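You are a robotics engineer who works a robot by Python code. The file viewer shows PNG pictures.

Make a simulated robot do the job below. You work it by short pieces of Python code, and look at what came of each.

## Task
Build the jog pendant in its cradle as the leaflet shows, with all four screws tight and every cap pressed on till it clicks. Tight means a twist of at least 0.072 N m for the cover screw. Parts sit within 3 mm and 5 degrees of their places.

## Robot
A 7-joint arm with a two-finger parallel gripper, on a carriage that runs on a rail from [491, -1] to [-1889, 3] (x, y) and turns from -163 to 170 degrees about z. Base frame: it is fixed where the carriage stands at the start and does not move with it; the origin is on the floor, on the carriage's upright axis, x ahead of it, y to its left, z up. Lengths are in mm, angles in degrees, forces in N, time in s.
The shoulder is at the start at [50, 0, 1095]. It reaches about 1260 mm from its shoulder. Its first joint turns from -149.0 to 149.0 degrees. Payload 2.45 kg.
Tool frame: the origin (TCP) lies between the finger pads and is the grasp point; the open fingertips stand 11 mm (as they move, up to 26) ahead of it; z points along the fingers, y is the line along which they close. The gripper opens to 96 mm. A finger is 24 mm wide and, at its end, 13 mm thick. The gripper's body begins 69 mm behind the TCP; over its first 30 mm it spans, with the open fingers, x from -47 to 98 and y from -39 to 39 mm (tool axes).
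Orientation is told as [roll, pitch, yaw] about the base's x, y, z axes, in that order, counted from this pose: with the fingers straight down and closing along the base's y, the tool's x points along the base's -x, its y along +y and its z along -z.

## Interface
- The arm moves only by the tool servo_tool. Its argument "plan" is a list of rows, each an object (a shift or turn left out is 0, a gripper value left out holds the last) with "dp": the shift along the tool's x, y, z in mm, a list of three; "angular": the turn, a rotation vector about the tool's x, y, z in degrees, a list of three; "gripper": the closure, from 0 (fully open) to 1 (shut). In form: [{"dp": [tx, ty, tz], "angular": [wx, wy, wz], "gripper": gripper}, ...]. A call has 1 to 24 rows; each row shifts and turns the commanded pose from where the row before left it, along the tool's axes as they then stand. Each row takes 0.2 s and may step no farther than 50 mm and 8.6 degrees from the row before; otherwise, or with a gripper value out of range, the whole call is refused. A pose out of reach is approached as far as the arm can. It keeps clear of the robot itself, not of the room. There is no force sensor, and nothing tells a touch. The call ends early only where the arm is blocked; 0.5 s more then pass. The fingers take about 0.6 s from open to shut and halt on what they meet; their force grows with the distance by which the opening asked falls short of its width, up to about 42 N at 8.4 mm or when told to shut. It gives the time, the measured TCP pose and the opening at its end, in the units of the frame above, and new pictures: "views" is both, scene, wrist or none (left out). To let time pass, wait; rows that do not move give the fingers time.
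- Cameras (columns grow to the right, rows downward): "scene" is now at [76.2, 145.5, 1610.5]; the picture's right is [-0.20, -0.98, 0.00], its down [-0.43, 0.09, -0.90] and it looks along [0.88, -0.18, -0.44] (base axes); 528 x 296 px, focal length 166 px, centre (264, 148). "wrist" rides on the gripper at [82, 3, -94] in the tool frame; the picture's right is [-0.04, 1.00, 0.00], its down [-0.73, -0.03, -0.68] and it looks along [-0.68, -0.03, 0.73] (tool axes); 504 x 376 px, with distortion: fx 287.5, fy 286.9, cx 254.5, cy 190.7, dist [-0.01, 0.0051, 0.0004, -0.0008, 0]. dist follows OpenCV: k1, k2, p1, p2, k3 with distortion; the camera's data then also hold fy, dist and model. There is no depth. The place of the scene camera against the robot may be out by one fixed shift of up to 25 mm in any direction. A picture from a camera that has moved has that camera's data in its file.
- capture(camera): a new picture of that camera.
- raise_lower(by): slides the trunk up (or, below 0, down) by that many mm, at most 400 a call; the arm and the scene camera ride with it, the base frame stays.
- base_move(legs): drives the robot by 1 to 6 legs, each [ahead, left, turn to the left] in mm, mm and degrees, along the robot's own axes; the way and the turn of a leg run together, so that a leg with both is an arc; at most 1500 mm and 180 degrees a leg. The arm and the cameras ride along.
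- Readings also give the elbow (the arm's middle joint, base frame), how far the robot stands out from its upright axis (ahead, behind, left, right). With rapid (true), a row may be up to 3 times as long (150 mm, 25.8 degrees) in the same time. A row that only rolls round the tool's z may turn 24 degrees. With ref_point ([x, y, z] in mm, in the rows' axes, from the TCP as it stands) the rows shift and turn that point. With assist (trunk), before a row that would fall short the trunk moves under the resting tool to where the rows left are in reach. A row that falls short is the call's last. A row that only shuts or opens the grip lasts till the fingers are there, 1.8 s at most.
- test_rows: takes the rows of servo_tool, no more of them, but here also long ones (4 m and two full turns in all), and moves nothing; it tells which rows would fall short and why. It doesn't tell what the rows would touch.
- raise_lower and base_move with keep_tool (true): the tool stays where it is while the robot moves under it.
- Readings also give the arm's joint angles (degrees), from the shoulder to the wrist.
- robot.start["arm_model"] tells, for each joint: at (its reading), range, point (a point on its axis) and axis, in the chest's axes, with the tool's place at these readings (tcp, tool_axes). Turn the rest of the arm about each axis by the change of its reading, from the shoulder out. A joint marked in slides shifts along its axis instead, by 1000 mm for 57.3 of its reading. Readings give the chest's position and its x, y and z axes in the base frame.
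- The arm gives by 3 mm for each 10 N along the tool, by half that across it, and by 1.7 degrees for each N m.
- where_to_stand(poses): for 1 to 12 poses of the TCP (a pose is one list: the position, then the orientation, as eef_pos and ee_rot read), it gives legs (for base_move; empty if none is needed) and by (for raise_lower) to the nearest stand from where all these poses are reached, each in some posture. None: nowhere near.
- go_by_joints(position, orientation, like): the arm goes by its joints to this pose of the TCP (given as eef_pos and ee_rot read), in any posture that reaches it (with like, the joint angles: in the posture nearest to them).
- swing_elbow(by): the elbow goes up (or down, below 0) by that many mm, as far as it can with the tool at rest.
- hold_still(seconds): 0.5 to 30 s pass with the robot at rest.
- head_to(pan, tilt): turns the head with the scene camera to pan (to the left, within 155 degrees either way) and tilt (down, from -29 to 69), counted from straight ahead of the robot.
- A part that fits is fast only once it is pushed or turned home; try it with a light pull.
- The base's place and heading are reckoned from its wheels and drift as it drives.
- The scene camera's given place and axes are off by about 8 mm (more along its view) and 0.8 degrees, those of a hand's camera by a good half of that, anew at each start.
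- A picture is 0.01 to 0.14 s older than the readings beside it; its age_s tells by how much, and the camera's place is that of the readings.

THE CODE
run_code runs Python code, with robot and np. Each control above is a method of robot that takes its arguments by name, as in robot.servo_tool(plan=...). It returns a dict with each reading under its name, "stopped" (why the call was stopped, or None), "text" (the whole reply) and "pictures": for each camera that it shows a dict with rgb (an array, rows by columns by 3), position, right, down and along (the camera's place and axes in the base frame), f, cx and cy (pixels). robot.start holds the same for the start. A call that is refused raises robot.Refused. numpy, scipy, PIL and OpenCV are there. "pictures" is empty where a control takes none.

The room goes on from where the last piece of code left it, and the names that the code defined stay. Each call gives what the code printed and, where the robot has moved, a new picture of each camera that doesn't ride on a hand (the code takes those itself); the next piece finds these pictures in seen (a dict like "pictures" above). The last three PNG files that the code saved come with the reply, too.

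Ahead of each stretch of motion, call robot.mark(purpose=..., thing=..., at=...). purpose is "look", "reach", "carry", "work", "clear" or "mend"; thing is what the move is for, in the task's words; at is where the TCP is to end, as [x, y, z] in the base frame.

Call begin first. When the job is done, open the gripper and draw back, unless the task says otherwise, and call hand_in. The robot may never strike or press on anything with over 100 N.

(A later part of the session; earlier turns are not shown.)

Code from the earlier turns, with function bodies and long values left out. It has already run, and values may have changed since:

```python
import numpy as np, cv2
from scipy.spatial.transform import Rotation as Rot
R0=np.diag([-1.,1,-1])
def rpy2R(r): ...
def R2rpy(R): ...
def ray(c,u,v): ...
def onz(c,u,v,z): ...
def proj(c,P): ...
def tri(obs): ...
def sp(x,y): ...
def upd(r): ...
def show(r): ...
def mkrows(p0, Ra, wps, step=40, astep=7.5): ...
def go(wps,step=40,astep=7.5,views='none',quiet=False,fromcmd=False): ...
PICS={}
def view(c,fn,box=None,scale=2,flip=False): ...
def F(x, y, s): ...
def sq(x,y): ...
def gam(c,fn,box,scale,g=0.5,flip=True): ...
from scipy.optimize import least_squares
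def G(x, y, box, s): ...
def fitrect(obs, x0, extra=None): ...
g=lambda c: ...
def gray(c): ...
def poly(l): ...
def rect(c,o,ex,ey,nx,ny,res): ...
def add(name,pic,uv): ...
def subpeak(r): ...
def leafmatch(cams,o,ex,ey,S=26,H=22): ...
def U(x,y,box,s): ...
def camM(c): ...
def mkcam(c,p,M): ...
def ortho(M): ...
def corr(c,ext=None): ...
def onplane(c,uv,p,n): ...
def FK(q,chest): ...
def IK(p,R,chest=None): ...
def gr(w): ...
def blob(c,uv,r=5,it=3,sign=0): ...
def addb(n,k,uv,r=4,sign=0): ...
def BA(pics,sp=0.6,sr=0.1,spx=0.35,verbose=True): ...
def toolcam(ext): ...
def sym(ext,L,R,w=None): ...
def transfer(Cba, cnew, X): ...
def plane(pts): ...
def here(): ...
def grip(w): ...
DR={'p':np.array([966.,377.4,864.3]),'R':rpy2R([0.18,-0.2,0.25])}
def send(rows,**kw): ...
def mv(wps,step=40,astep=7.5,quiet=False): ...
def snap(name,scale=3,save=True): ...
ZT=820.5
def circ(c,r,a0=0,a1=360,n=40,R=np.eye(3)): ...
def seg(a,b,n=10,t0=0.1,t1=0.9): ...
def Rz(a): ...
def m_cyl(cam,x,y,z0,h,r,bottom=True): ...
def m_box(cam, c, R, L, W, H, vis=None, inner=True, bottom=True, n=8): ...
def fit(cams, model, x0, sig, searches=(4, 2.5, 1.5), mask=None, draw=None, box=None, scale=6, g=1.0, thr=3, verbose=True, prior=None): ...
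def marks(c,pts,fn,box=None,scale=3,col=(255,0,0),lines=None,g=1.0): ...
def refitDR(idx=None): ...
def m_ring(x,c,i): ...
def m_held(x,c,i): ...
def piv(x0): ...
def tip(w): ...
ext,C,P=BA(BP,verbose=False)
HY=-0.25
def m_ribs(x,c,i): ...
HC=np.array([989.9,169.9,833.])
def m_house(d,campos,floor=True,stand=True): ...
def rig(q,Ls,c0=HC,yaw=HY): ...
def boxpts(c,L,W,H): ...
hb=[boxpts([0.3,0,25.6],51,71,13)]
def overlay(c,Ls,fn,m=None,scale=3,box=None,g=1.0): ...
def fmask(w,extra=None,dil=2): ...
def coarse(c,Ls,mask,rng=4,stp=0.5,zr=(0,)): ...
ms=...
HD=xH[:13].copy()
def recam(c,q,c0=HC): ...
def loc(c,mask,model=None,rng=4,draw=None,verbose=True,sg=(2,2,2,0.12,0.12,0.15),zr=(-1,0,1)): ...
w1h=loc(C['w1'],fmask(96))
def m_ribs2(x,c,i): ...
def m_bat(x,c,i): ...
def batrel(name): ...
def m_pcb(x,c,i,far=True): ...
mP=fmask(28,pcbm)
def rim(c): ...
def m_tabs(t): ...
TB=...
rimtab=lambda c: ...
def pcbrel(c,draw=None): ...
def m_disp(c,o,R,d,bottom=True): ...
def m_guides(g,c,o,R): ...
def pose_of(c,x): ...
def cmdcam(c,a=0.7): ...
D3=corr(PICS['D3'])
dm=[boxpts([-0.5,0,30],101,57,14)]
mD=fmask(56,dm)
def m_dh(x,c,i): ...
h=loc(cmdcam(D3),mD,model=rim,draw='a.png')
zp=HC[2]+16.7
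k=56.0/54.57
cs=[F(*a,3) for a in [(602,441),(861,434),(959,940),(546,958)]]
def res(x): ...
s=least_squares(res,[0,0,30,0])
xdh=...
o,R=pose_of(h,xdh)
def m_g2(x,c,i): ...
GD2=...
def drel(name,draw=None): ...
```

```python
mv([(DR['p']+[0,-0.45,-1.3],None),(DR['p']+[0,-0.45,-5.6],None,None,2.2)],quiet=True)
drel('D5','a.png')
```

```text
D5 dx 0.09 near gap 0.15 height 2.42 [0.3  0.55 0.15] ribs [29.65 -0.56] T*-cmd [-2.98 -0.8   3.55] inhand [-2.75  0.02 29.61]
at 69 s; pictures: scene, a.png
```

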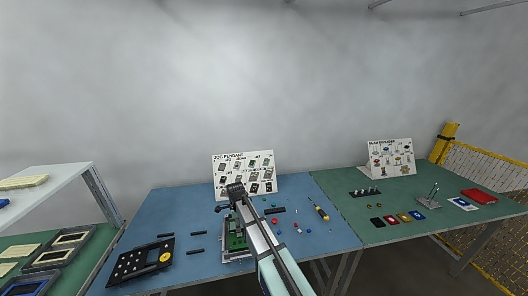

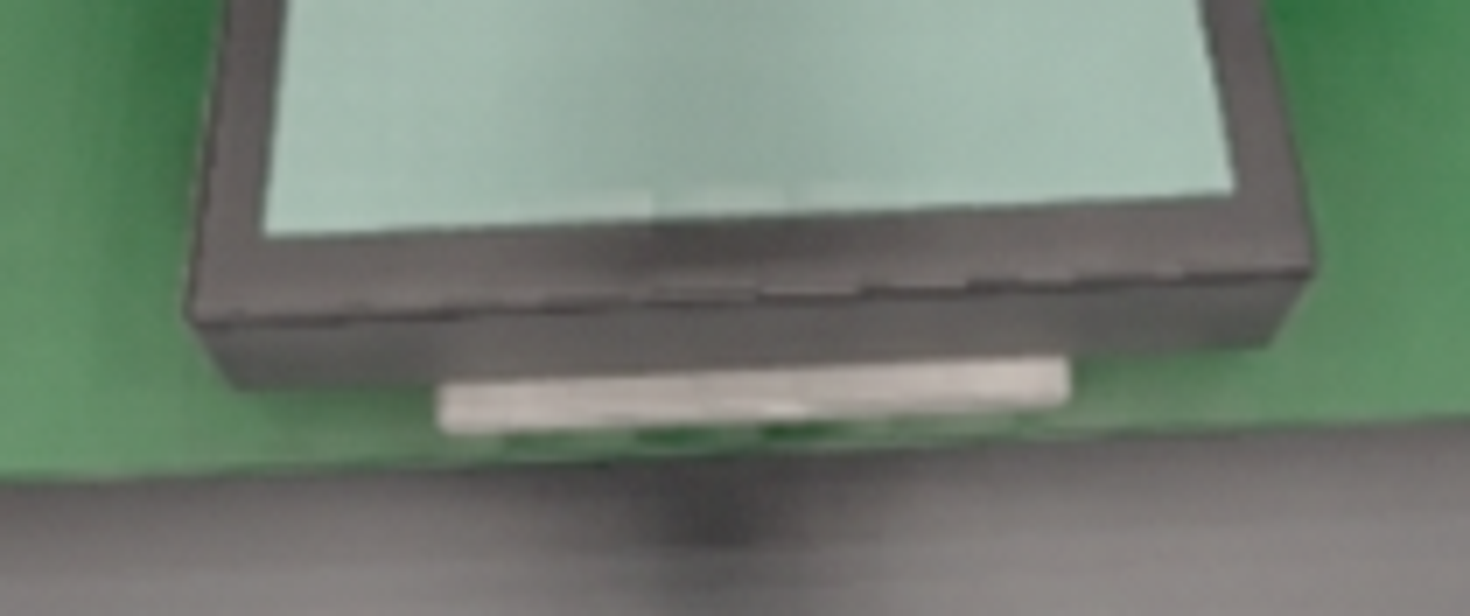

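```python
mv([(DR['p']+[0,0,3.0],None),(DR['p']+[0,-0.5,4.2],None)],quiet=True)
drel('D6','a.png')
```

```text
D6 dx -0.01 near gap 0.72 height 2.6 [0.27 0.18 0.11] ribs [29.82 -0.43] T*-cmd [-2.91 -0.53 -0.49] inhand [-2.77  0.01 29.6 ]
at 70 s; pictures: scene, a.png
```

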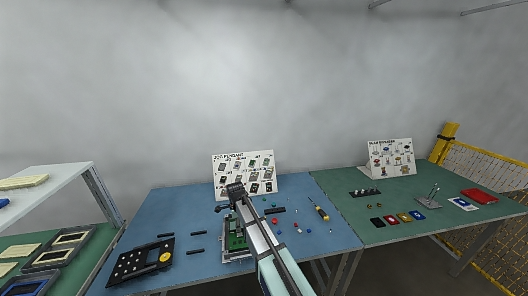

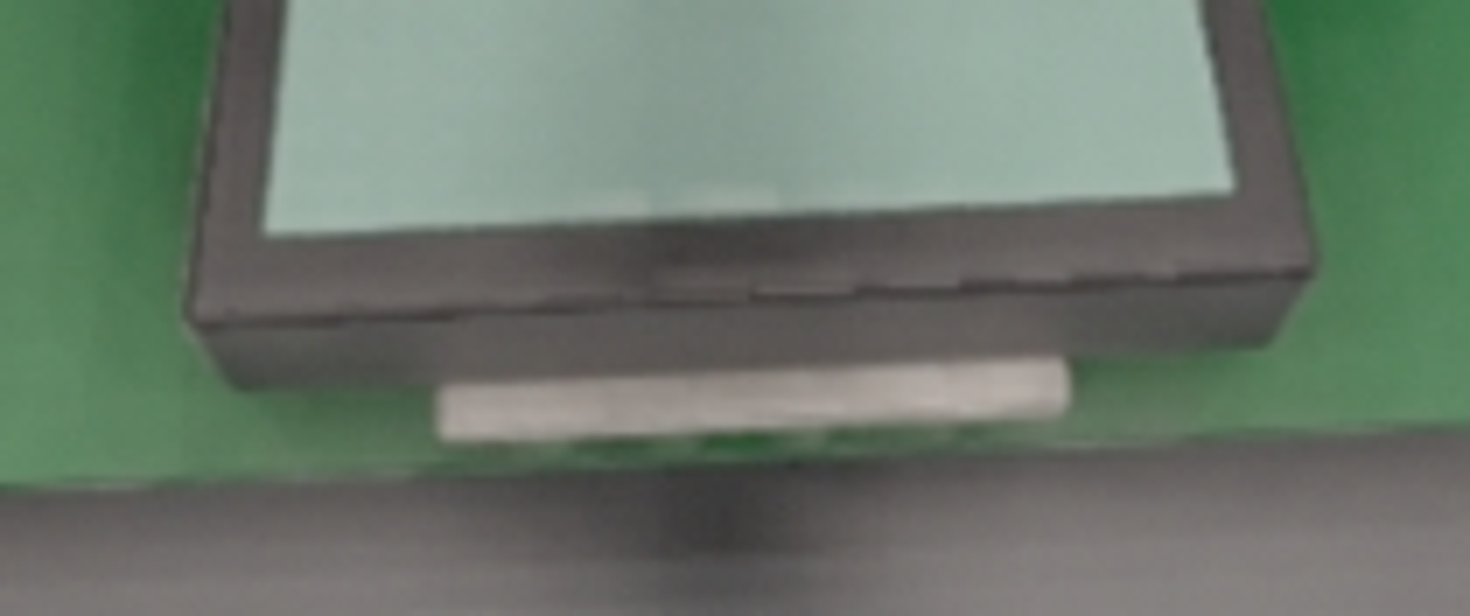

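```python
mv([(DR['p']+[0,-0.55,0.3],None),(DR['p']+[0,-0.55,0.3],None),(DR['p']+[0,-0.55,-3.6],None,None,1.3)],quiet=True)
drel('D7','a.png')
```

```text
D7 dx -0.08 near gap 1.38 height 0.46 [ 0.27  0.   -0.  ] ribs [30.03 -0.46] T*-cmd [-2.76 -0.59  0.94] inhand [-2.74  0.02 29.59]
at 71 s; pictures: scene, a.png
```

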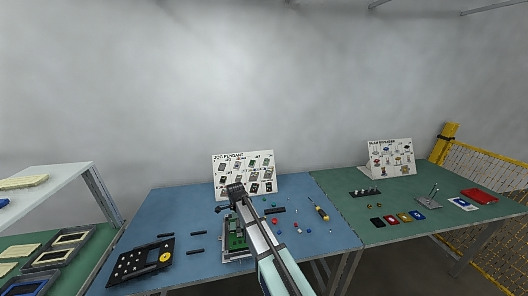

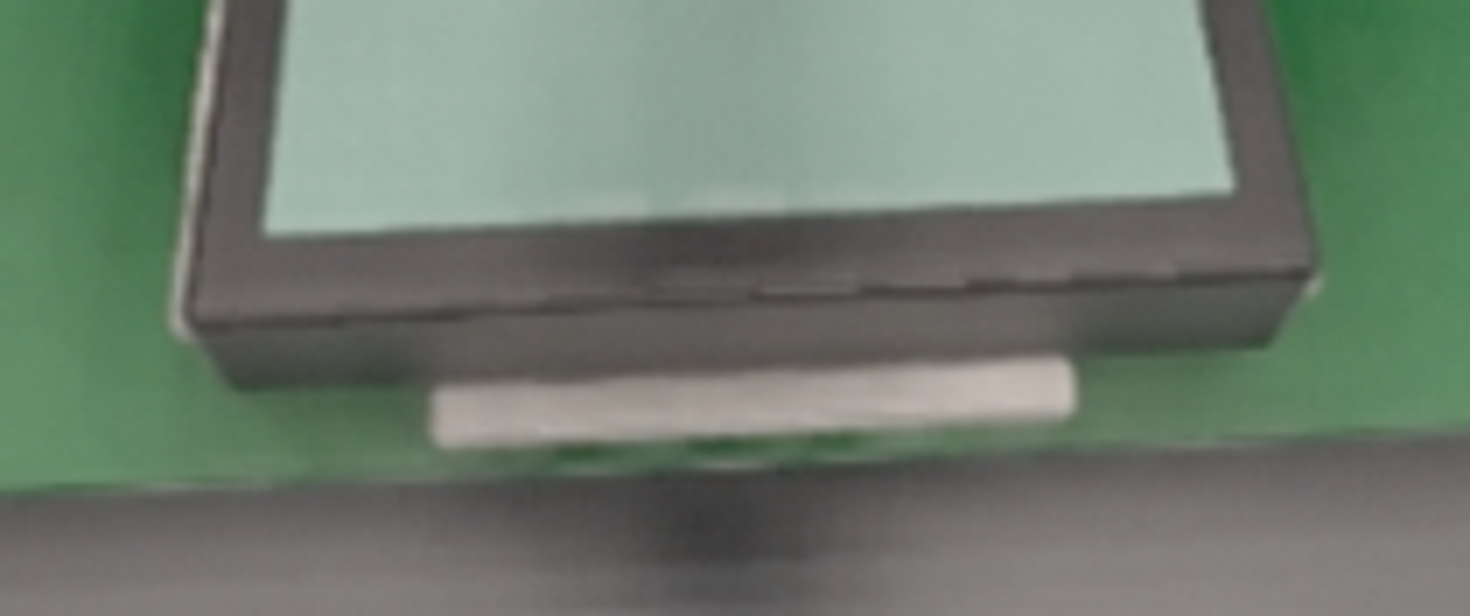

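```python
robot.mark(purpose='clear',thing='display',at=[1023,172,915])
grip(63)
D8=snap('D8',scale=2)
h=loc(cmdcam(D8),fmask(63,dm),model=rim,verbose=False)
x=fit([D8],m_dh,xdh,[2,2,2,.5,.5,.5,0,0,0,0,0],searches=(2,1.5,1),mask=fmask(63,dil=0));o,R=pose_of(h,x);print(Rz(-HY)@(o-HC),R2rpy(R@R0))
# cover, from V2c / V2 / P1
uu=P['covh2']-P['covh3'];vv=P['covh1']-P['covh2'];uu/=np.linalg.norm(uu);nn=np.cross(uu,vv);nn/=np.linalg.norm(nn);Rc=np.array([uu,np.cross(nn,uu),nn]).T;oc=(P['covh1']+P['covh3'])/2
print(oc,R2rpy(Rc@R0))
c=C['V2c'];f=lambda a,h=0,c=c:Rc.T@(onplane(c,F(*a,3),oc+h*nn,nn)-oc)
print('corners',np.array([f(a) for a in [(897,563),(1053,946),(97,1089)]]))
print('window',np.array([f(a) for a in [(613,649),(751,635),(796,873),(622,899)]]))
for nm,a,b in [('r1L',(510,662),(546,528)),('r1M',(500,755),(542,596)),('r1R',(489,872),(538,678)),('r2L',(412,672),(461,537)),('r2M',(392,768),(450,606)),('r2R',(368,888),(436,690)),('teal',(847,642),(840,508)),('red',(891,784),(878,611))]:
    p,e=tri([(C['V2c'],*F(*a,3)),(C['V2'],*F(*b,3))]);print(nm,Rc.T@(p-oc),f(a,7),e)
print(f((283,782),7),f((245,905),7),'yellow',f((890,806)))
print('rib',np.array([f(a,10) for a in [(330,983),(833,912),(420,593),(753,557)]]),f((340,1046)),f((842,970)))
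```

```text
opening 62.6 
fit [ -2.64  -0.22  29.34   0.23   0.21   0.13 100.4   56.    12.    93.48  48.98] sd [0.1  0.05 0.14 0.34 0.12 0.11 0.   0.   0.   0.   0.  ] n 58 med|e| 0.18
[29.56 -1.64 16.81] [  0.07   0.08 -90.09]
[942.58 593.27 838.26] [ -6.85  -0.62 -79.38]
corners [[ 114.83   74.64    0.  ]
 [ 114.7   -74.41   -0.  ]
 [-114.27  -74.53   -0.  ]]
window [[  6.35  46.65  -0.  ]
 [ 54.57  45.7    0.  ]
 [ 54.34 -45.24  -0.  ]
 [  7.25 -45.77  -0.  ]]
r1L [-27.38  40.36   6.01] [-27.01  39.35   7.  ] [0.09, 0.09]
r1M [-27.71   2.9    5.14] [-27.19   1.43   7.  ] [0.01, 0.01]
r1R [-27.43 -35.84   5.43] [-26.97 -36.81   7.  ] [0.03, 0.03]
r2L [-59.79  41.65   5.22] [-59.05  39.94   7.  ] [0.02, 0.02]
r2M [-59.12   2.16   6.16] [-58.85   1.54   7.  ] [0.08, 0.08]
r2R [-58.86 -36.18   6.05] [-58.41 -36.78   7.  ] [0.05, 0.05]
teal [84.36 28.16  9.6 ] [85.13 30.55  7.  ] [0.11, 0.11]
red [ 85.12 -26.07   6.94] [ 85.2  -26.12   7.  ] [0.09, 0.09]
[-90.17   1.32   7.  ] [-89.67 -36.96   7.  ] yellow [ 84.79 -28.74  -0.  ]
rib [[-61.42 -62.31  10.  ]
 [ 60.54 -62.42  10.  ]
 [-61.04  75.76  10.  ]
 [ 59.71  75.67  10.  ]] [-60.08 -72.94  -0.  ] [ 61.04 -72.51  -0.  ]
at 71 s; pictures: scene, D8.png
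```

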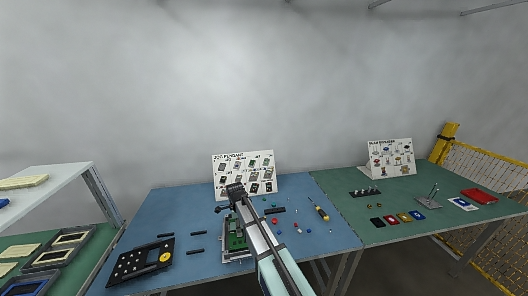

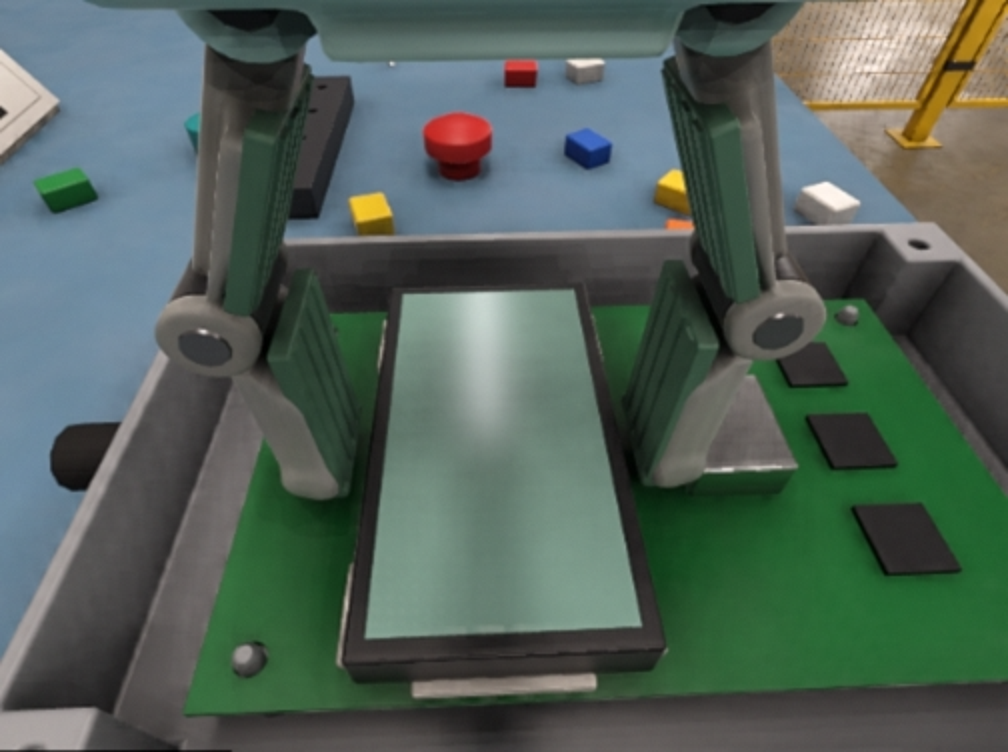

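```python
Rg=Rc@R0;g0=oc+Rc@[-3,-68,28]
print(g0,IK(g0,Rg),IK(g0+60*nn,Rg))
robot.mark(purpose='reach',thing='cover',at=[float(v) for v in g0])
p=DR['p']
mv([(p+[0,0,22],None,None,22),(p+[-10,30,52],None,gr(50)),(g0+55*nn,Rg,gr(34))])
C1=snap('C1')
```

```text
[878.88 584.78 874.13] [-48.63  89.55 789.15   3.74 -95.32 128.22] [-48.35  93.84 796.96   3.75 -99.62 128.22]
t 74.6 T [883.66 585.54 927.93] [ -6.78  -0.69 -79.54] open 33.9 | T-cmd [-1.55 -1.02 -0.81] [-0.06 -0.08 -0.15] eef-cmd [-2.51 -2.36  0.86] j [-48.5, 93.5, 9.4, 9.7, 3.6, -99.3, 128.4]
at 75 s; pictures: scene, C1.png
```

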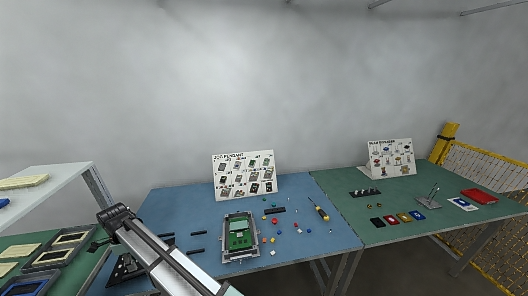

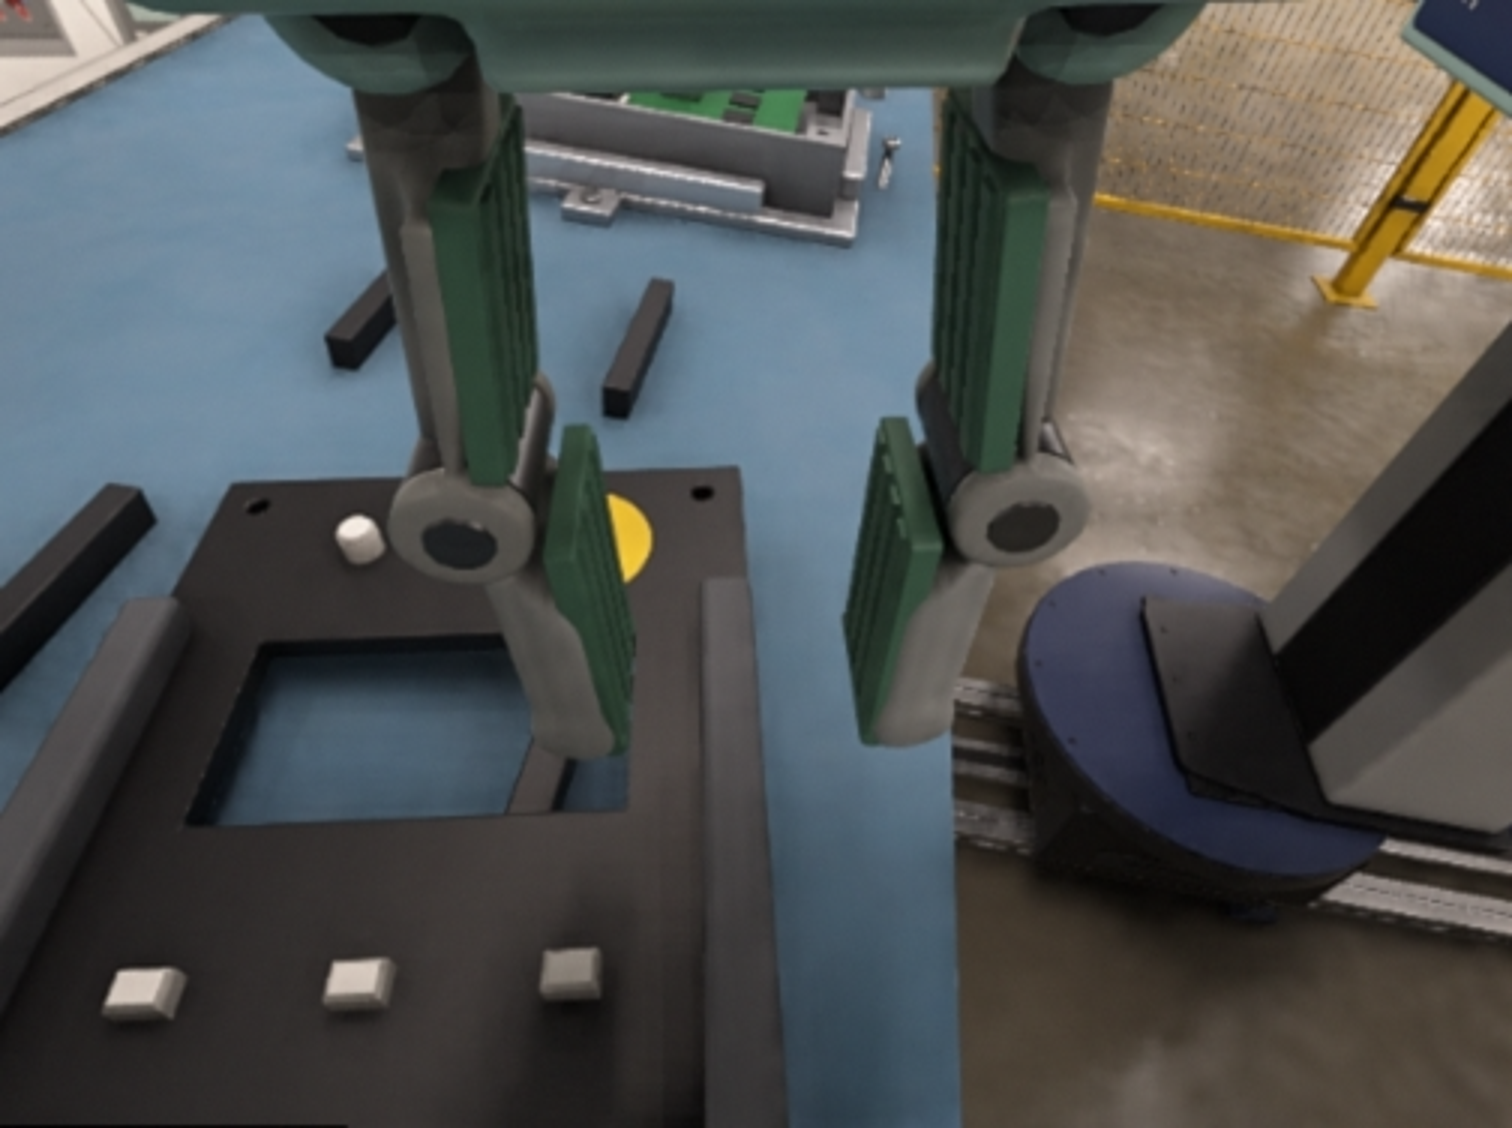

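```python
CN=['L','W','hr','wu','wl','ww','yu','yv','yr']
def m_cov(d,edges=(1,1,1,1)):
    L,W,hr,wu,wl,ww,yu,yv,yr=d;o=[]
    if edges[0]: o+=[seg([L/2,-W/2,0],[L/2,W/2,0],16,.03,.97)]
    if edges[1]: o+=[seg([-L/2,-W/2,0],[-L/2,W/2,0],16,.03,.97)]
    for s,e in ((1,edges[2]),(-1,edges[3])):
        if e: o+=[seg([a*66,s*W/2,0],[a*L/2,s*W/2,0],8,.05,.95) for a in(1,-1)]
    o+=[circ([s*HD[6],t*HD[7],0],hr,n=12) for s in(1,-1) for t in(1,-1)]
    o+=[circ([yu,yv,0],yr,n=24)]
    return o
def m_win(d,cam):
    L,W,hr,wu,wl,ww,yu,yv,yr=d;o=[]
    o+=[seg([wu+s*wl/2,-ww/2,0],[wu+s*wl/2,ww/2,0],10) for s in(1,-1) if s*(cam[0]-wu)>wl/2-5]
    o+=[seg([wu-wl/2,s*ww/2,0],[wu+wl/2,s*ww/2,0],8) for s in(1,-1) if s*cam[1]>ww/2-5]
    return o
def place(Ls,o,R): return [l@R.T+o for l in Ls]
def mc(x,c,i):
    q=x[9+6*i:15+6*i];R=Rot.from_rotvec(q[3:],degrees=True).as_matrix()@Rc;o=oc+q[:3]
    return place(m_cov(x[:9],(1,1,1,1))+m_win(x[:9],R.T@(c['position']-o)),o,R)
CD=np.array([229,149,3.2,30.5,48,92,84.8,-28.5,21])
cams=[C['V2c'],C['V2'],C1];ms_=[fmask(96),fmask(96),fmask(34)]
q0=[np.r_[coarse(c,mc(np.r_[CD,np.zeros(6)],c,0),m,3,zr=(-1,0,1)),0,0,0] for c,m in zip(cams,ms_)];print(q0)
xcv=fit(cams,mc,np.r_[CD,np.ravel(q0)],np.r_[[1.5]*9,np.tile([2,2,1.5,.2,.2,.2],3)],searches=(3,2,1,1),mask=ms_,verbose=False,thr=2.5)
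print(dict(zip(CN,xcv[:9].round(2).tolist())),xcv[9:].reshape(-1,6));CD=xcv[:9]
overlay(C1,mc(xcv,C1,2),'a.png',g=0.7)
q=xcv[21:27];Rc1=Rot.from_rotvec(q[3:],degrees=True).as_matrix()@Rc;oc1=oc+q[:3]
print(C1['Rt'].T@(oc1-C1['T']),Rot.from_matrix(C1['Rt'].T@Rc1@R0).as_rotvec(degrees=True))
for h_ in (0,8,12): print(h_,np.array([Rc1.T@(onplane(C1,F(*a,3),oc1+h_*Rc1[:,2],Rc1[:,2])-oc1) for a in [(702,580),(749,577),(705,1100),(786,1100),(122,602),(178,598),(190,637)]]))
```

```text
[array([-0.5,  0. ,  1. ,  0. ,  0. ,  0. ]), array([-1.,  0.,  1.,  0.,  0.,  0.]), array([0., 2., 0., 0., 0., 0.])]
{'L': 226.95, 'W': 148.51, 'hr': 2.66, 'wu': 30.07, 'wl': 48.21, 'ww': 91.13, 'yu': 83.54, 'yv': -27.41, 'yr': 21.43} [[-1.42 -0.82  2.93  0.26  0.13  0.06]
 [-2.49 -0.72  3.01  0.21  0.    0.03]
 [-0.2   1.87  0.54  0.08  0.05  0.08]]
[-0.14 69.6  81.48] [ 0.1   0.13 -0.26]
0 [[ 69.18 -62.2   -0.  ]
 [ 69.65 -74.48  -0.  ]
 [-47.75 -61.19   0.  ]
 [-48.39 -74.86   0.  ]
 [ 68.51  86.02  -0.  ]
 [ 69.22  72.19   0.  ]
 [ 56.3   64.19   0.  ]]
8 [[ 62.18 -62.41   8.  ]
 [ 62.63 -74.11   8.  ]
 [-49.22 -61.45   8.  ]
 [-49.83 -74.48   8.  ]
 [ 61.54  78.8    8.  ]
 [ 62.22  65.63   8.  ]
 [ 49.91  58.     8.  ]]
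12 [[ 58.68 -62.51  12.  ]
 [ 59.12 -73.92  12.  ]
 [-49.96 -61.58  12.  ]
 [-50.55 -74.28  12.  ]
 [ 58.06  75.19  12.  ]
 [ 58.72  62.35  12.  ]
 [ 46.71  54.91  12.  ]]
at 75 s; pictures: a.png
```

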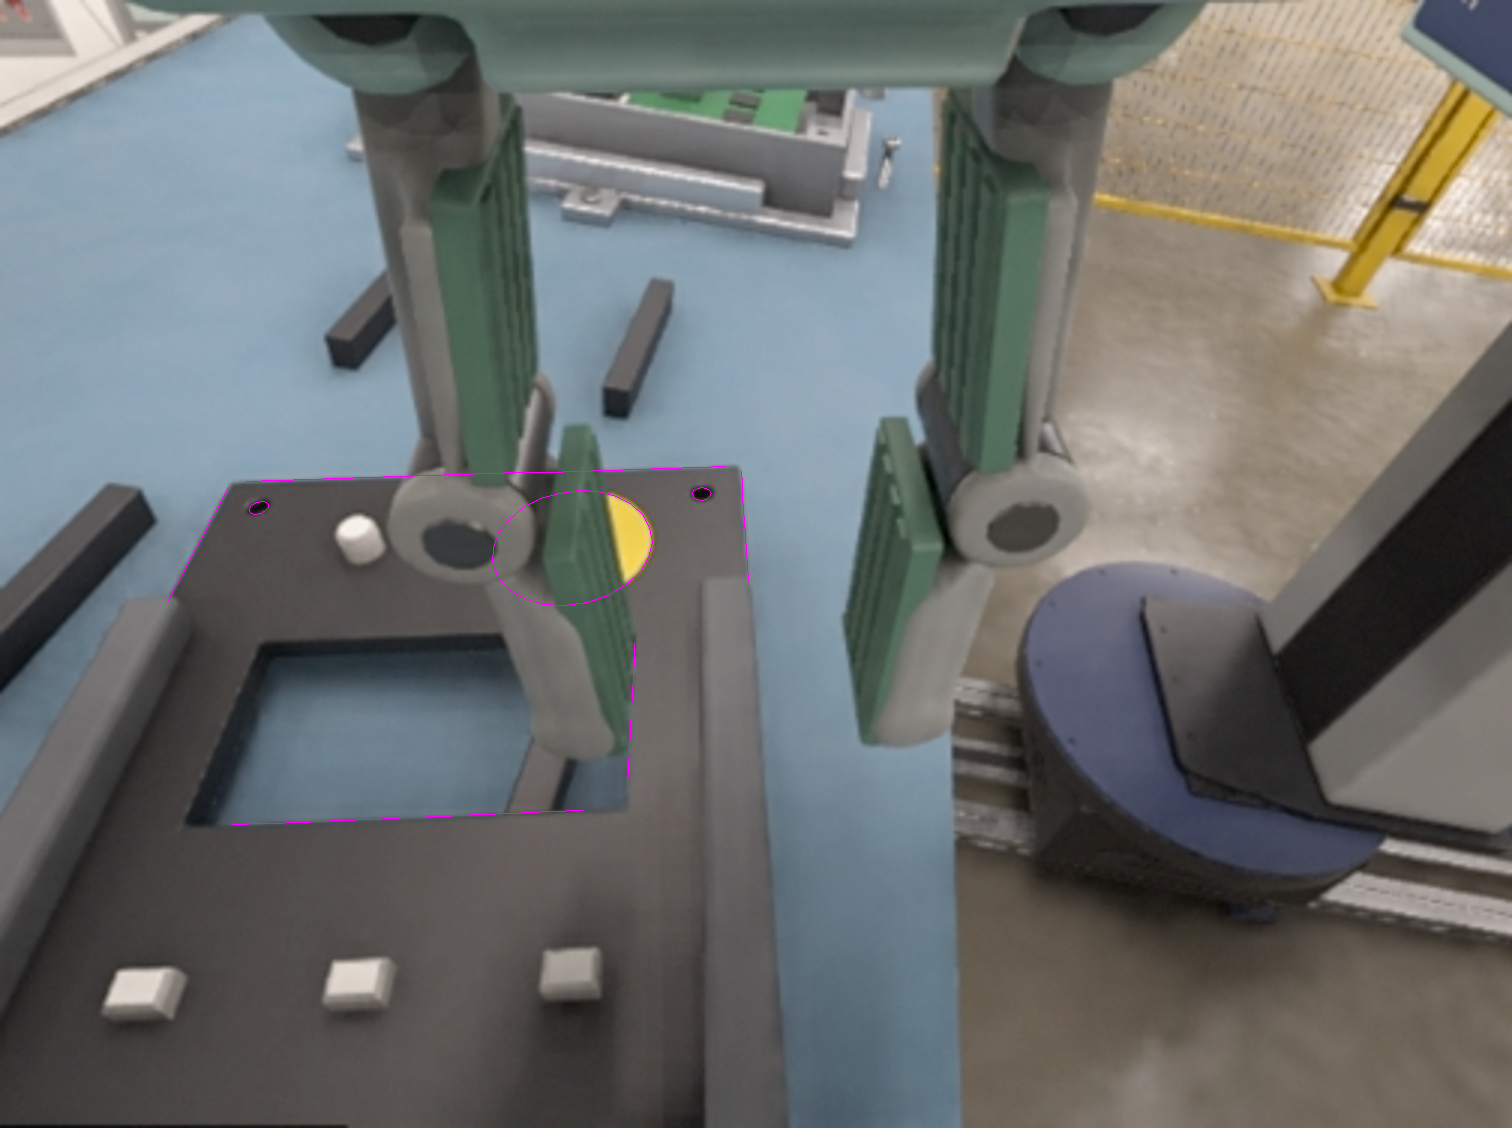

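```python
def rel(dp,w=(0,0,0)):  # pose from the commanded one, in tool axes
    return DR['p']+DR['R']@np.array(dp,float),DR['R']@Rot.from_rotvec(w,degrees=True).as_matrix()
a=rel([1.3,1.4,38],[0.1,0.1,-0.26]);b=rel([1.3,1.4,53.4],[0.1,0.1,-0.26])
mv([(a[0],a[1],gr(28),20),(b[0],b[1],None,8)])
C2=snap('C2',save=False)
def m_ch(x,c,i):
    o,R=pose_of(c,x);return place(m_cov(CD)+m_win(CD,R.T@(c['position']-o)),o,R)
xc2=fit([C2],m_ch,[-1.4,68.2,28.1,0,0,0],[3,3,3,.5,.5,.5],searches=(4,2,1,1),mask=fmask(28),thr=2.5)
grip(0)
C3=snap('C3',scale=2)
xc3=fit([C3],m_ch,xc2,[3,3,3,1.5,.5,.5],searches=(4,2,1,1),mask=fmask(12),thr=2.5)
```

```text
t 75.9 T [877.59 585.88 875.31] [ -6.76  -0.69 -78.93] open 27.9 | T-cmd [-2.59 -0.48 -0.23] [-0.16 -0.22  0.21] eef-cmd [-1.29 -1.56 -0.84] j [-48.8, 89.6, 9.3, 9.6, 3.6, -95.5, 127.9]
fit [-5.02 68.39 27.85 -0.04  0.31  0.12] sd [0.29 0.37 0.38 0.15 0.13 0.22] n 63 med|e| 0.19
opening 13.2 
fit [-5.24 67.73 28.12 -0.07  0.22 -0.01] sd [0.27 0.37 0.37 0.15 0.13 0.21] n 60 med|e| 0.18
at 77 s; pictures: scene, C3.png
```

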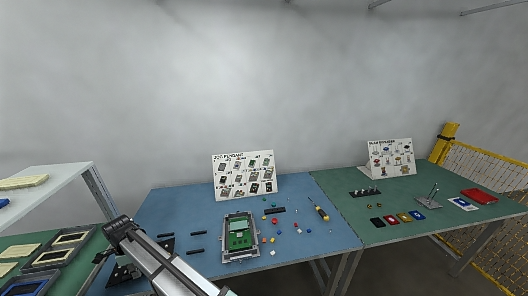

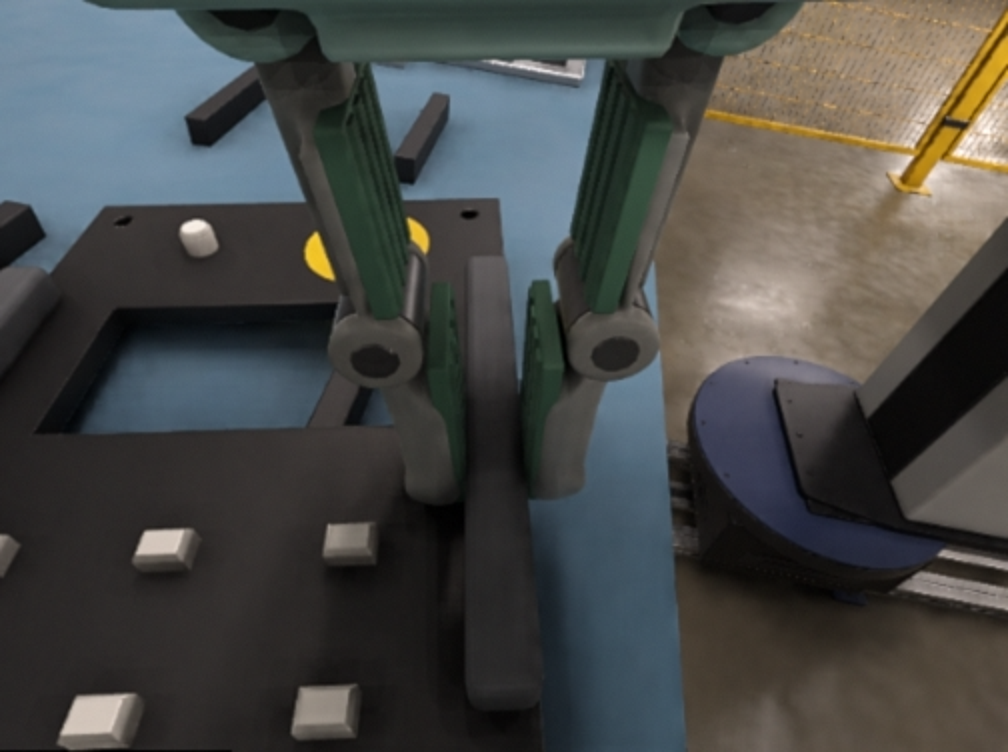

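```python
robot.mark(purpose='carry',thing='cover',at=[985,102,897])
p=DR['p']
mv([(p+[0,0,12],rpy2R([-5.5,-0.5,-79]),None,6),(p+[3,-8,52],rpy2R([0,0,-77]),None,14)])
C4=snap('C4',scale=2)
xc4=fit([C4],m_ch,xc3,[3,3,6,3,.5,.5],searches=(8,5,3,2,1,1),mask=fmask(13),thr=2.5)
```

```text
t 78.1 T [881.12 578.56 926.71] [  0.07  -0.01 -76.8 ] open 13.2 | T-cmd [-2.06  0.2  -0.83] [ 0.01 -0.07  0.2 ] eef-cmd [-2.39 -0.06 -1.34] j [-49.3, 93.7, 8.6, 8.8, -0.1, -93.6, 126.1]
fit [-5.01 68.16 27.78  0.11  0.33  0.22] sd [0.3  0.43 0.41 0.17 0.14 0.24] n 58 med|e| 0.18
at 78 s; pictures: scene, C4.png
```

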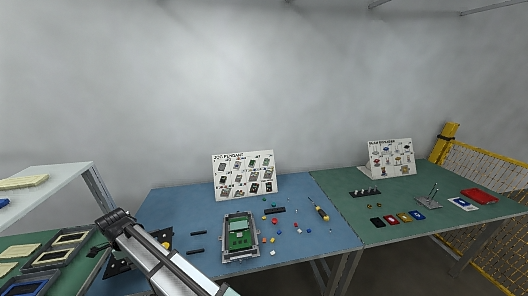

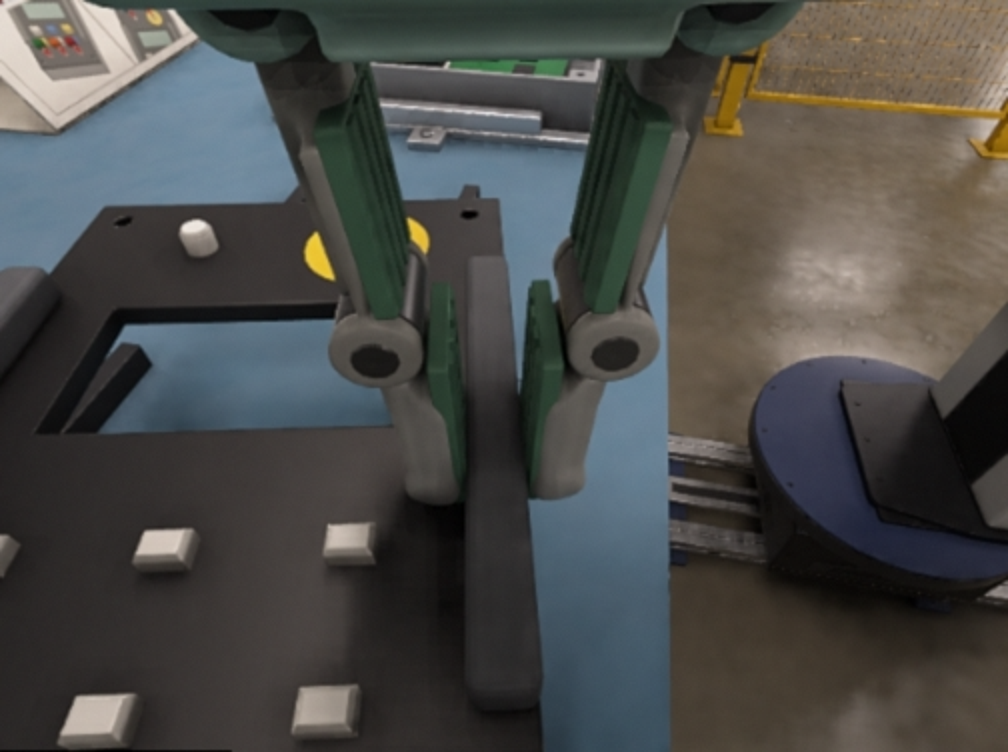

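```python
mv([([975,200,930],rpy2R([0,0,-12])),([985,124,916],rpy2R([0,0,HY]),None,26)],step=35)
C5=snap('C5')
```

```text
t 81.5 T [984.28 124.72 915.62] [-0.04 -0.36 -0.01] open 13.2 | T-cmd [-0.72  0.72 -0.38] [-0.04 -0.36  0.24] eef-cmd [-0.3 -1.2 -1.6] j [-11.8, 93.4, 4.3, 4.5, -0.2, -93.0, 11.7]
at 81 s; pictures: scene, C5.png
```

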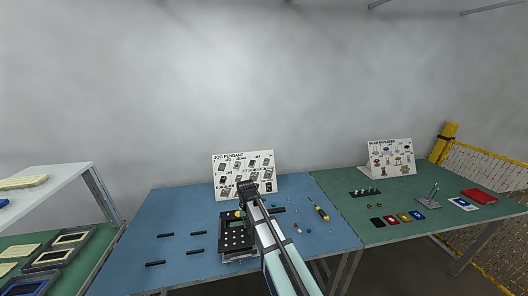

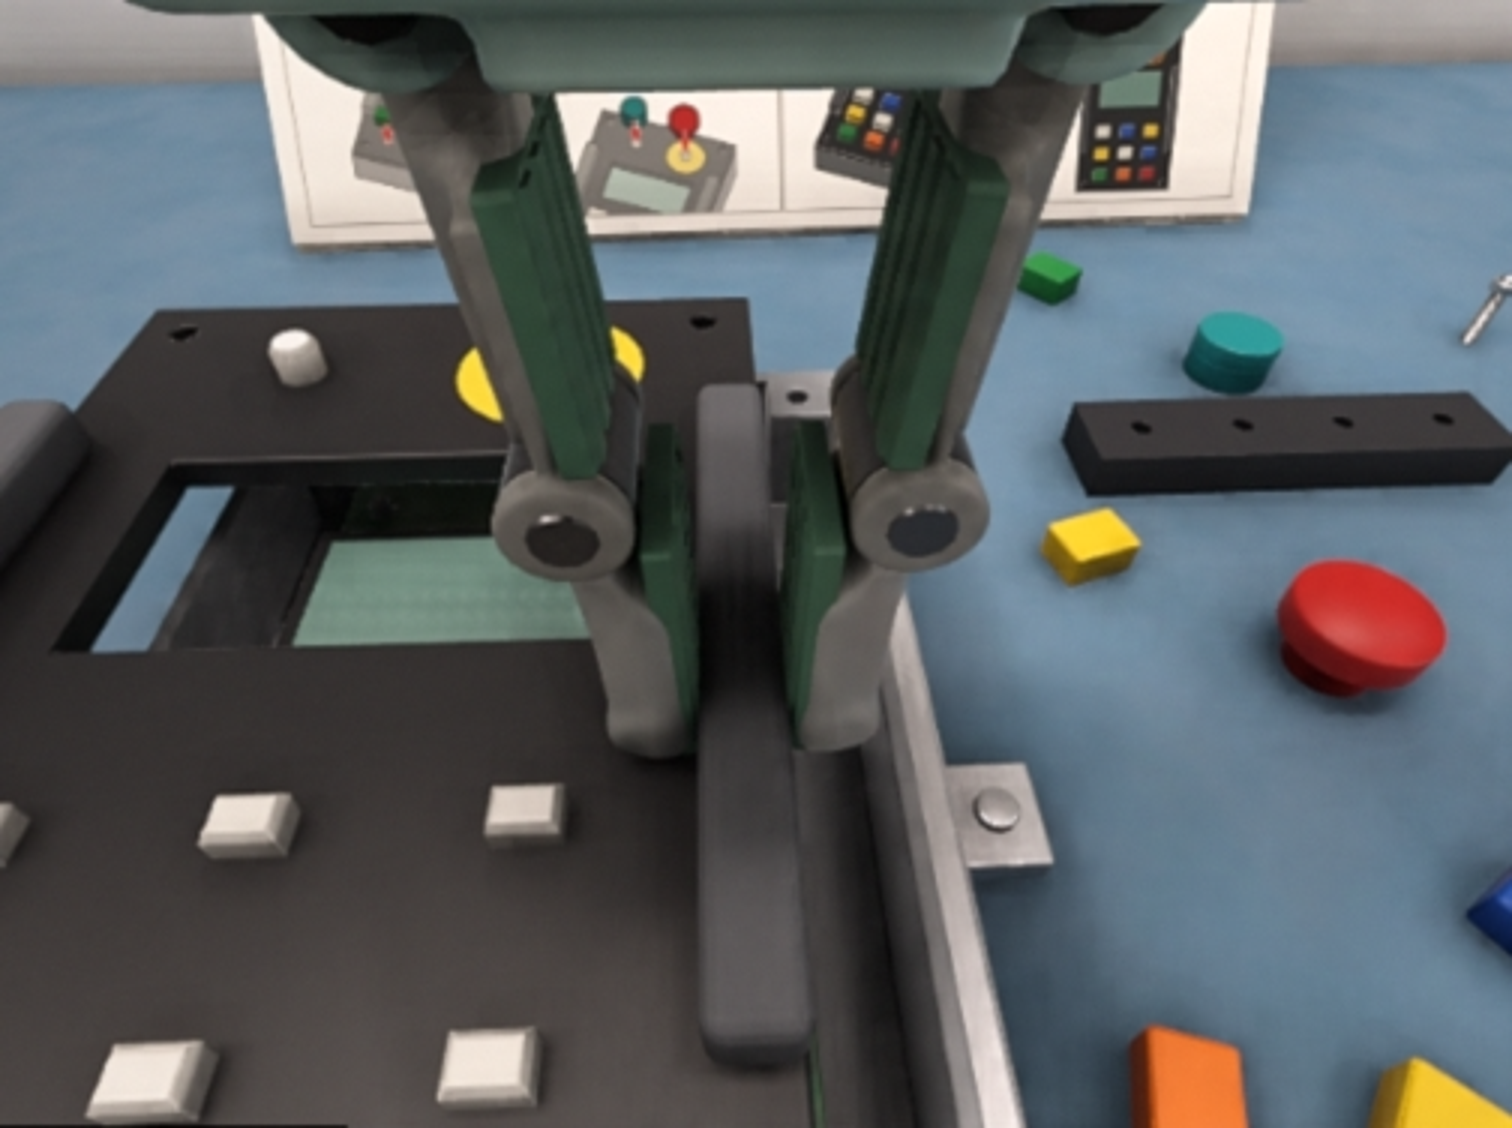

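```python
def cor(k): return corr(PICS[k])
B3h=loc(cor('B3'),ms[3],verbose=False);B15h=loc(cor('B15'),fmask(82,hb),verbose=False);Q3h=loc(cor('Q3'),fmask(24,[boxpts([1,0,31],25,25,14)]),verbose=False)
P9h=loc(cor('P9'),mP,model=rimtab,verbose=False);P10h=loc(cor('P10'),mP,model=rimtab,verbose=False);D8h=loc(cor('D8'),fmask(63,dm),model=rim,verbose=False)
def m_hold(x,c):
    X,Y,yaw,L,W,H,sp,hr=x;R=Rz(yaw);o=np.array([X,Y,ZT])
    return m_box(c,o,R,W,L,H,n=10)+[circ(o+R@[0,(k-1.5)*sp,H],hr,n=10) for k in range(4)]
hc=[w1h,B3h,B15h,Q3h,P9h,P10h];hm=[fmask(96),fmask(70),fmask(82),fmask(24),fmask(28),fmask(28)]
HO=fit(hc,lambda x,c,i:m_hold(x,c),[1109.3,-49.6,0,128,28,16,32,2.6],[2,2,1,3,3,2,.5,.5],searches=(4,2,1,1),mask=hm,thr=2.5)
def m_stem(c,o,R,u,v,d):
    l,w,h,ch=d;b=o+R@[u,v,0]
    return m_box(c,b,R,l,w,h-ch*0.5,inner=False,n=3)
def covpose(i):
    q=xcv[9+6*i:15+6*i];return oc+q[:3],Rot.from_rotvec(q[3:],degrees=True).as_matrix()@Rc
def m_stems(x,c,o,R): return [l for r in range(3) for s in(-1,0,1) for l in m_stem(c,o,R,x[0]-r*x[1],s*x[2],x[3:7])]
SD=fit([C['V2c'],C['V2'],C1],lambda x,c,i:m_stems(x,c,*covpose(i)),[-27.2,31.2,37.8,8,11,6,1],[2,1,1,2,2,2,0],searches=(3,2,1,1),mask=ms_,thr=8,draw='a.png')
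def m_ch2(x,c,i):
    o,R=pose_of(c,x);return place(m_cov(CD)+m_win(CD,R.T@(c['position']-o)),o,R)+m_stems(SD,c,o,R)+[seg(o+R@[-110,-CD[1]/2,0],o+R@[-30,-CD[1]/2,0],0+1)][:0]
xc5=fit([C5],m_ch2,xc4,[3,3,3,.5,.5,.5],searches=(5,3,2,1,1),mask=fmask(13),thr=2.5)
covm=[[[xc5[0]+a*115,xc5[1]+b*75.5,xc5[2]] for a in(.6,-1) for b in(1,-1)],[[xc5[0]+a*62,b*7,xc5[2]-12] for a in(1,-1) for b in(1,-1)]]
mC=fmask(13,covm,dil=1)
def unrig(Ls): return [(l-HC)@Rz(HY) for l in Ls]
land=lambda c:[l for l in rim(c)]+m_tabs(TB)+unrig(m_hold(HO,c))
h=loc(cmdcam(C5),mC,model=land)
o,R=pose_of(h,xc5);print('cover',Rz(-HY)@(o-HC),R2rpy(R@R0)-[0,0,HY])
overlay(h,rig(np.zeros(6),land(h))+m_ch2(xc5,h,0),'b.png')
```

```text
fit [1108.71  -49.82   -0.44  129.08   27.5    15.54   31.74    2.51] sd [0.08 0.08 0.11 0.15 0.16 0.05 0.07 0.05] n 376 med|e| 0.19
fit [-27.55  30.67  38.04   6.54   8.81   7.32   1.  ] sd [0.04 0.06 0.06 0.08 0.12 0.11 0.  ] n 202 med|e| 0.18
fit [-5.01 68.72 28.46  0.22  0.03  0.41] sd [0.08 0.07 0.13 0.06 0.06 0.04] n 103 med|e| 0.24
fit [ 0.23 -2.18  0.28 -0.21  0.03  0.29] sd [0.23 0.15 0.47 0.07 0.1  0.03] n 128 med|e| 0.14
  T* [984.29 126.12 915.44] [ 0.17 -0.39 -0.3 ] T*-cmd [-0.71  2.12 -0.56]
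cover [-0.15 24.99 54.23] [-0.05 -0.36 -0.46]
at 81 s; pictures: a.png, b.png
```

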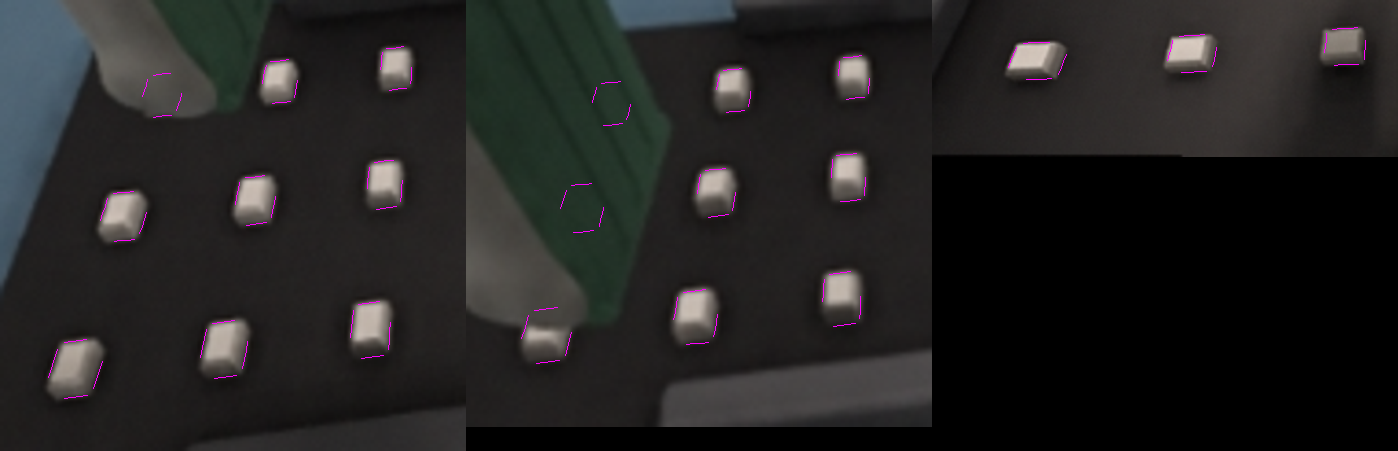

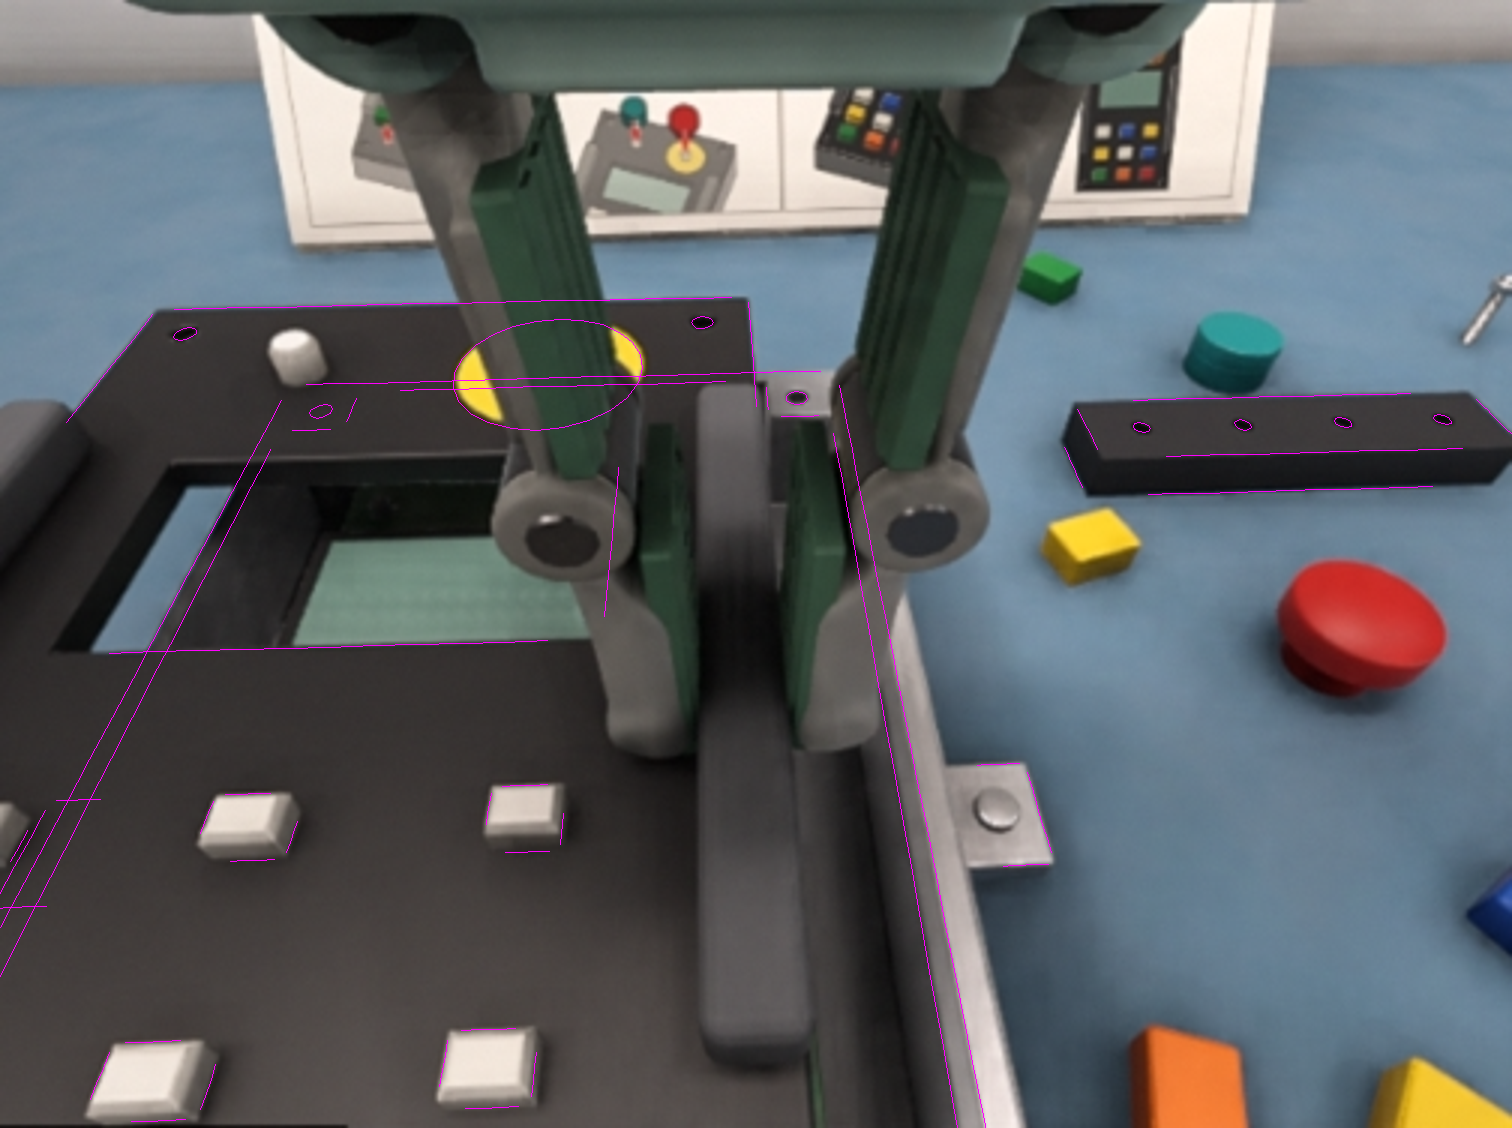

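```python
def shiftpose(o,R,o2,R2,gain=1.0):
    Q=Rot.from_rotvec(gain*Rot.from_matrix(R2@R.T).as_rotvec()).as_matrix()
    return o2+Q@(DR['p']-o),Q@DR['R']
def covrel(name,draw=None):
    c=snap(name,save=False)
    x=fit([c],m_ch2,xc5,[1,1,1,.3,.3,.3],searches=(2,1,1),mask=fmask(13),thr=2.5,verbose=False)
    land2=lambda c:m_tabs(TB)+unrig(m_hold(HO,c))
    h=loc(cmdcam(c),mC,model=land2,verbose=False,sg=(1.5,1.5,0.7,0.1,0.1,0.15))
    o,R=pose_of(h,x);print(name,'cover',Rz(-HY)@(o-HC),R2rpy(R@R0)-[0,0,HY],'T*-cmd',h['T']-c['cp'],'inhand',x)
    if draw: overlay(h,rig(np.zeros(6),land(h)),draw,scale=2.5)
    return o,R
p,Rn=shiftpose(o,R,HC+[0,0,44.5],Rz(HY),0.8)
mv([(p+[0,0,4],Rn,None,11),(p,Rn,None,4)])
o,R=covrel('C6','a.png')
```

```text
t 82.6 T [985.84  99.46 905.81] [ 0.02 -0.01  0.51] open 13.2 | T-cmd [ 0.2   0.51 -0.43] [-0.02 -0.3   0.39] eef-cmd [-0.84 -1.46  0.25] j [-9.4, 92.6, 4.2, 4.4, -0.1, -92.6, 8.9]
C6 cover [ 0.38 -1.23 44.  ] [-0.15 -0.03 -0.05] T*-cmd [-0.35  0.92 -0.81] inhand [-5.09 68.74 28.54  0.24  0.01  0.41]
at 83 s; pictures: scene, a.png
```

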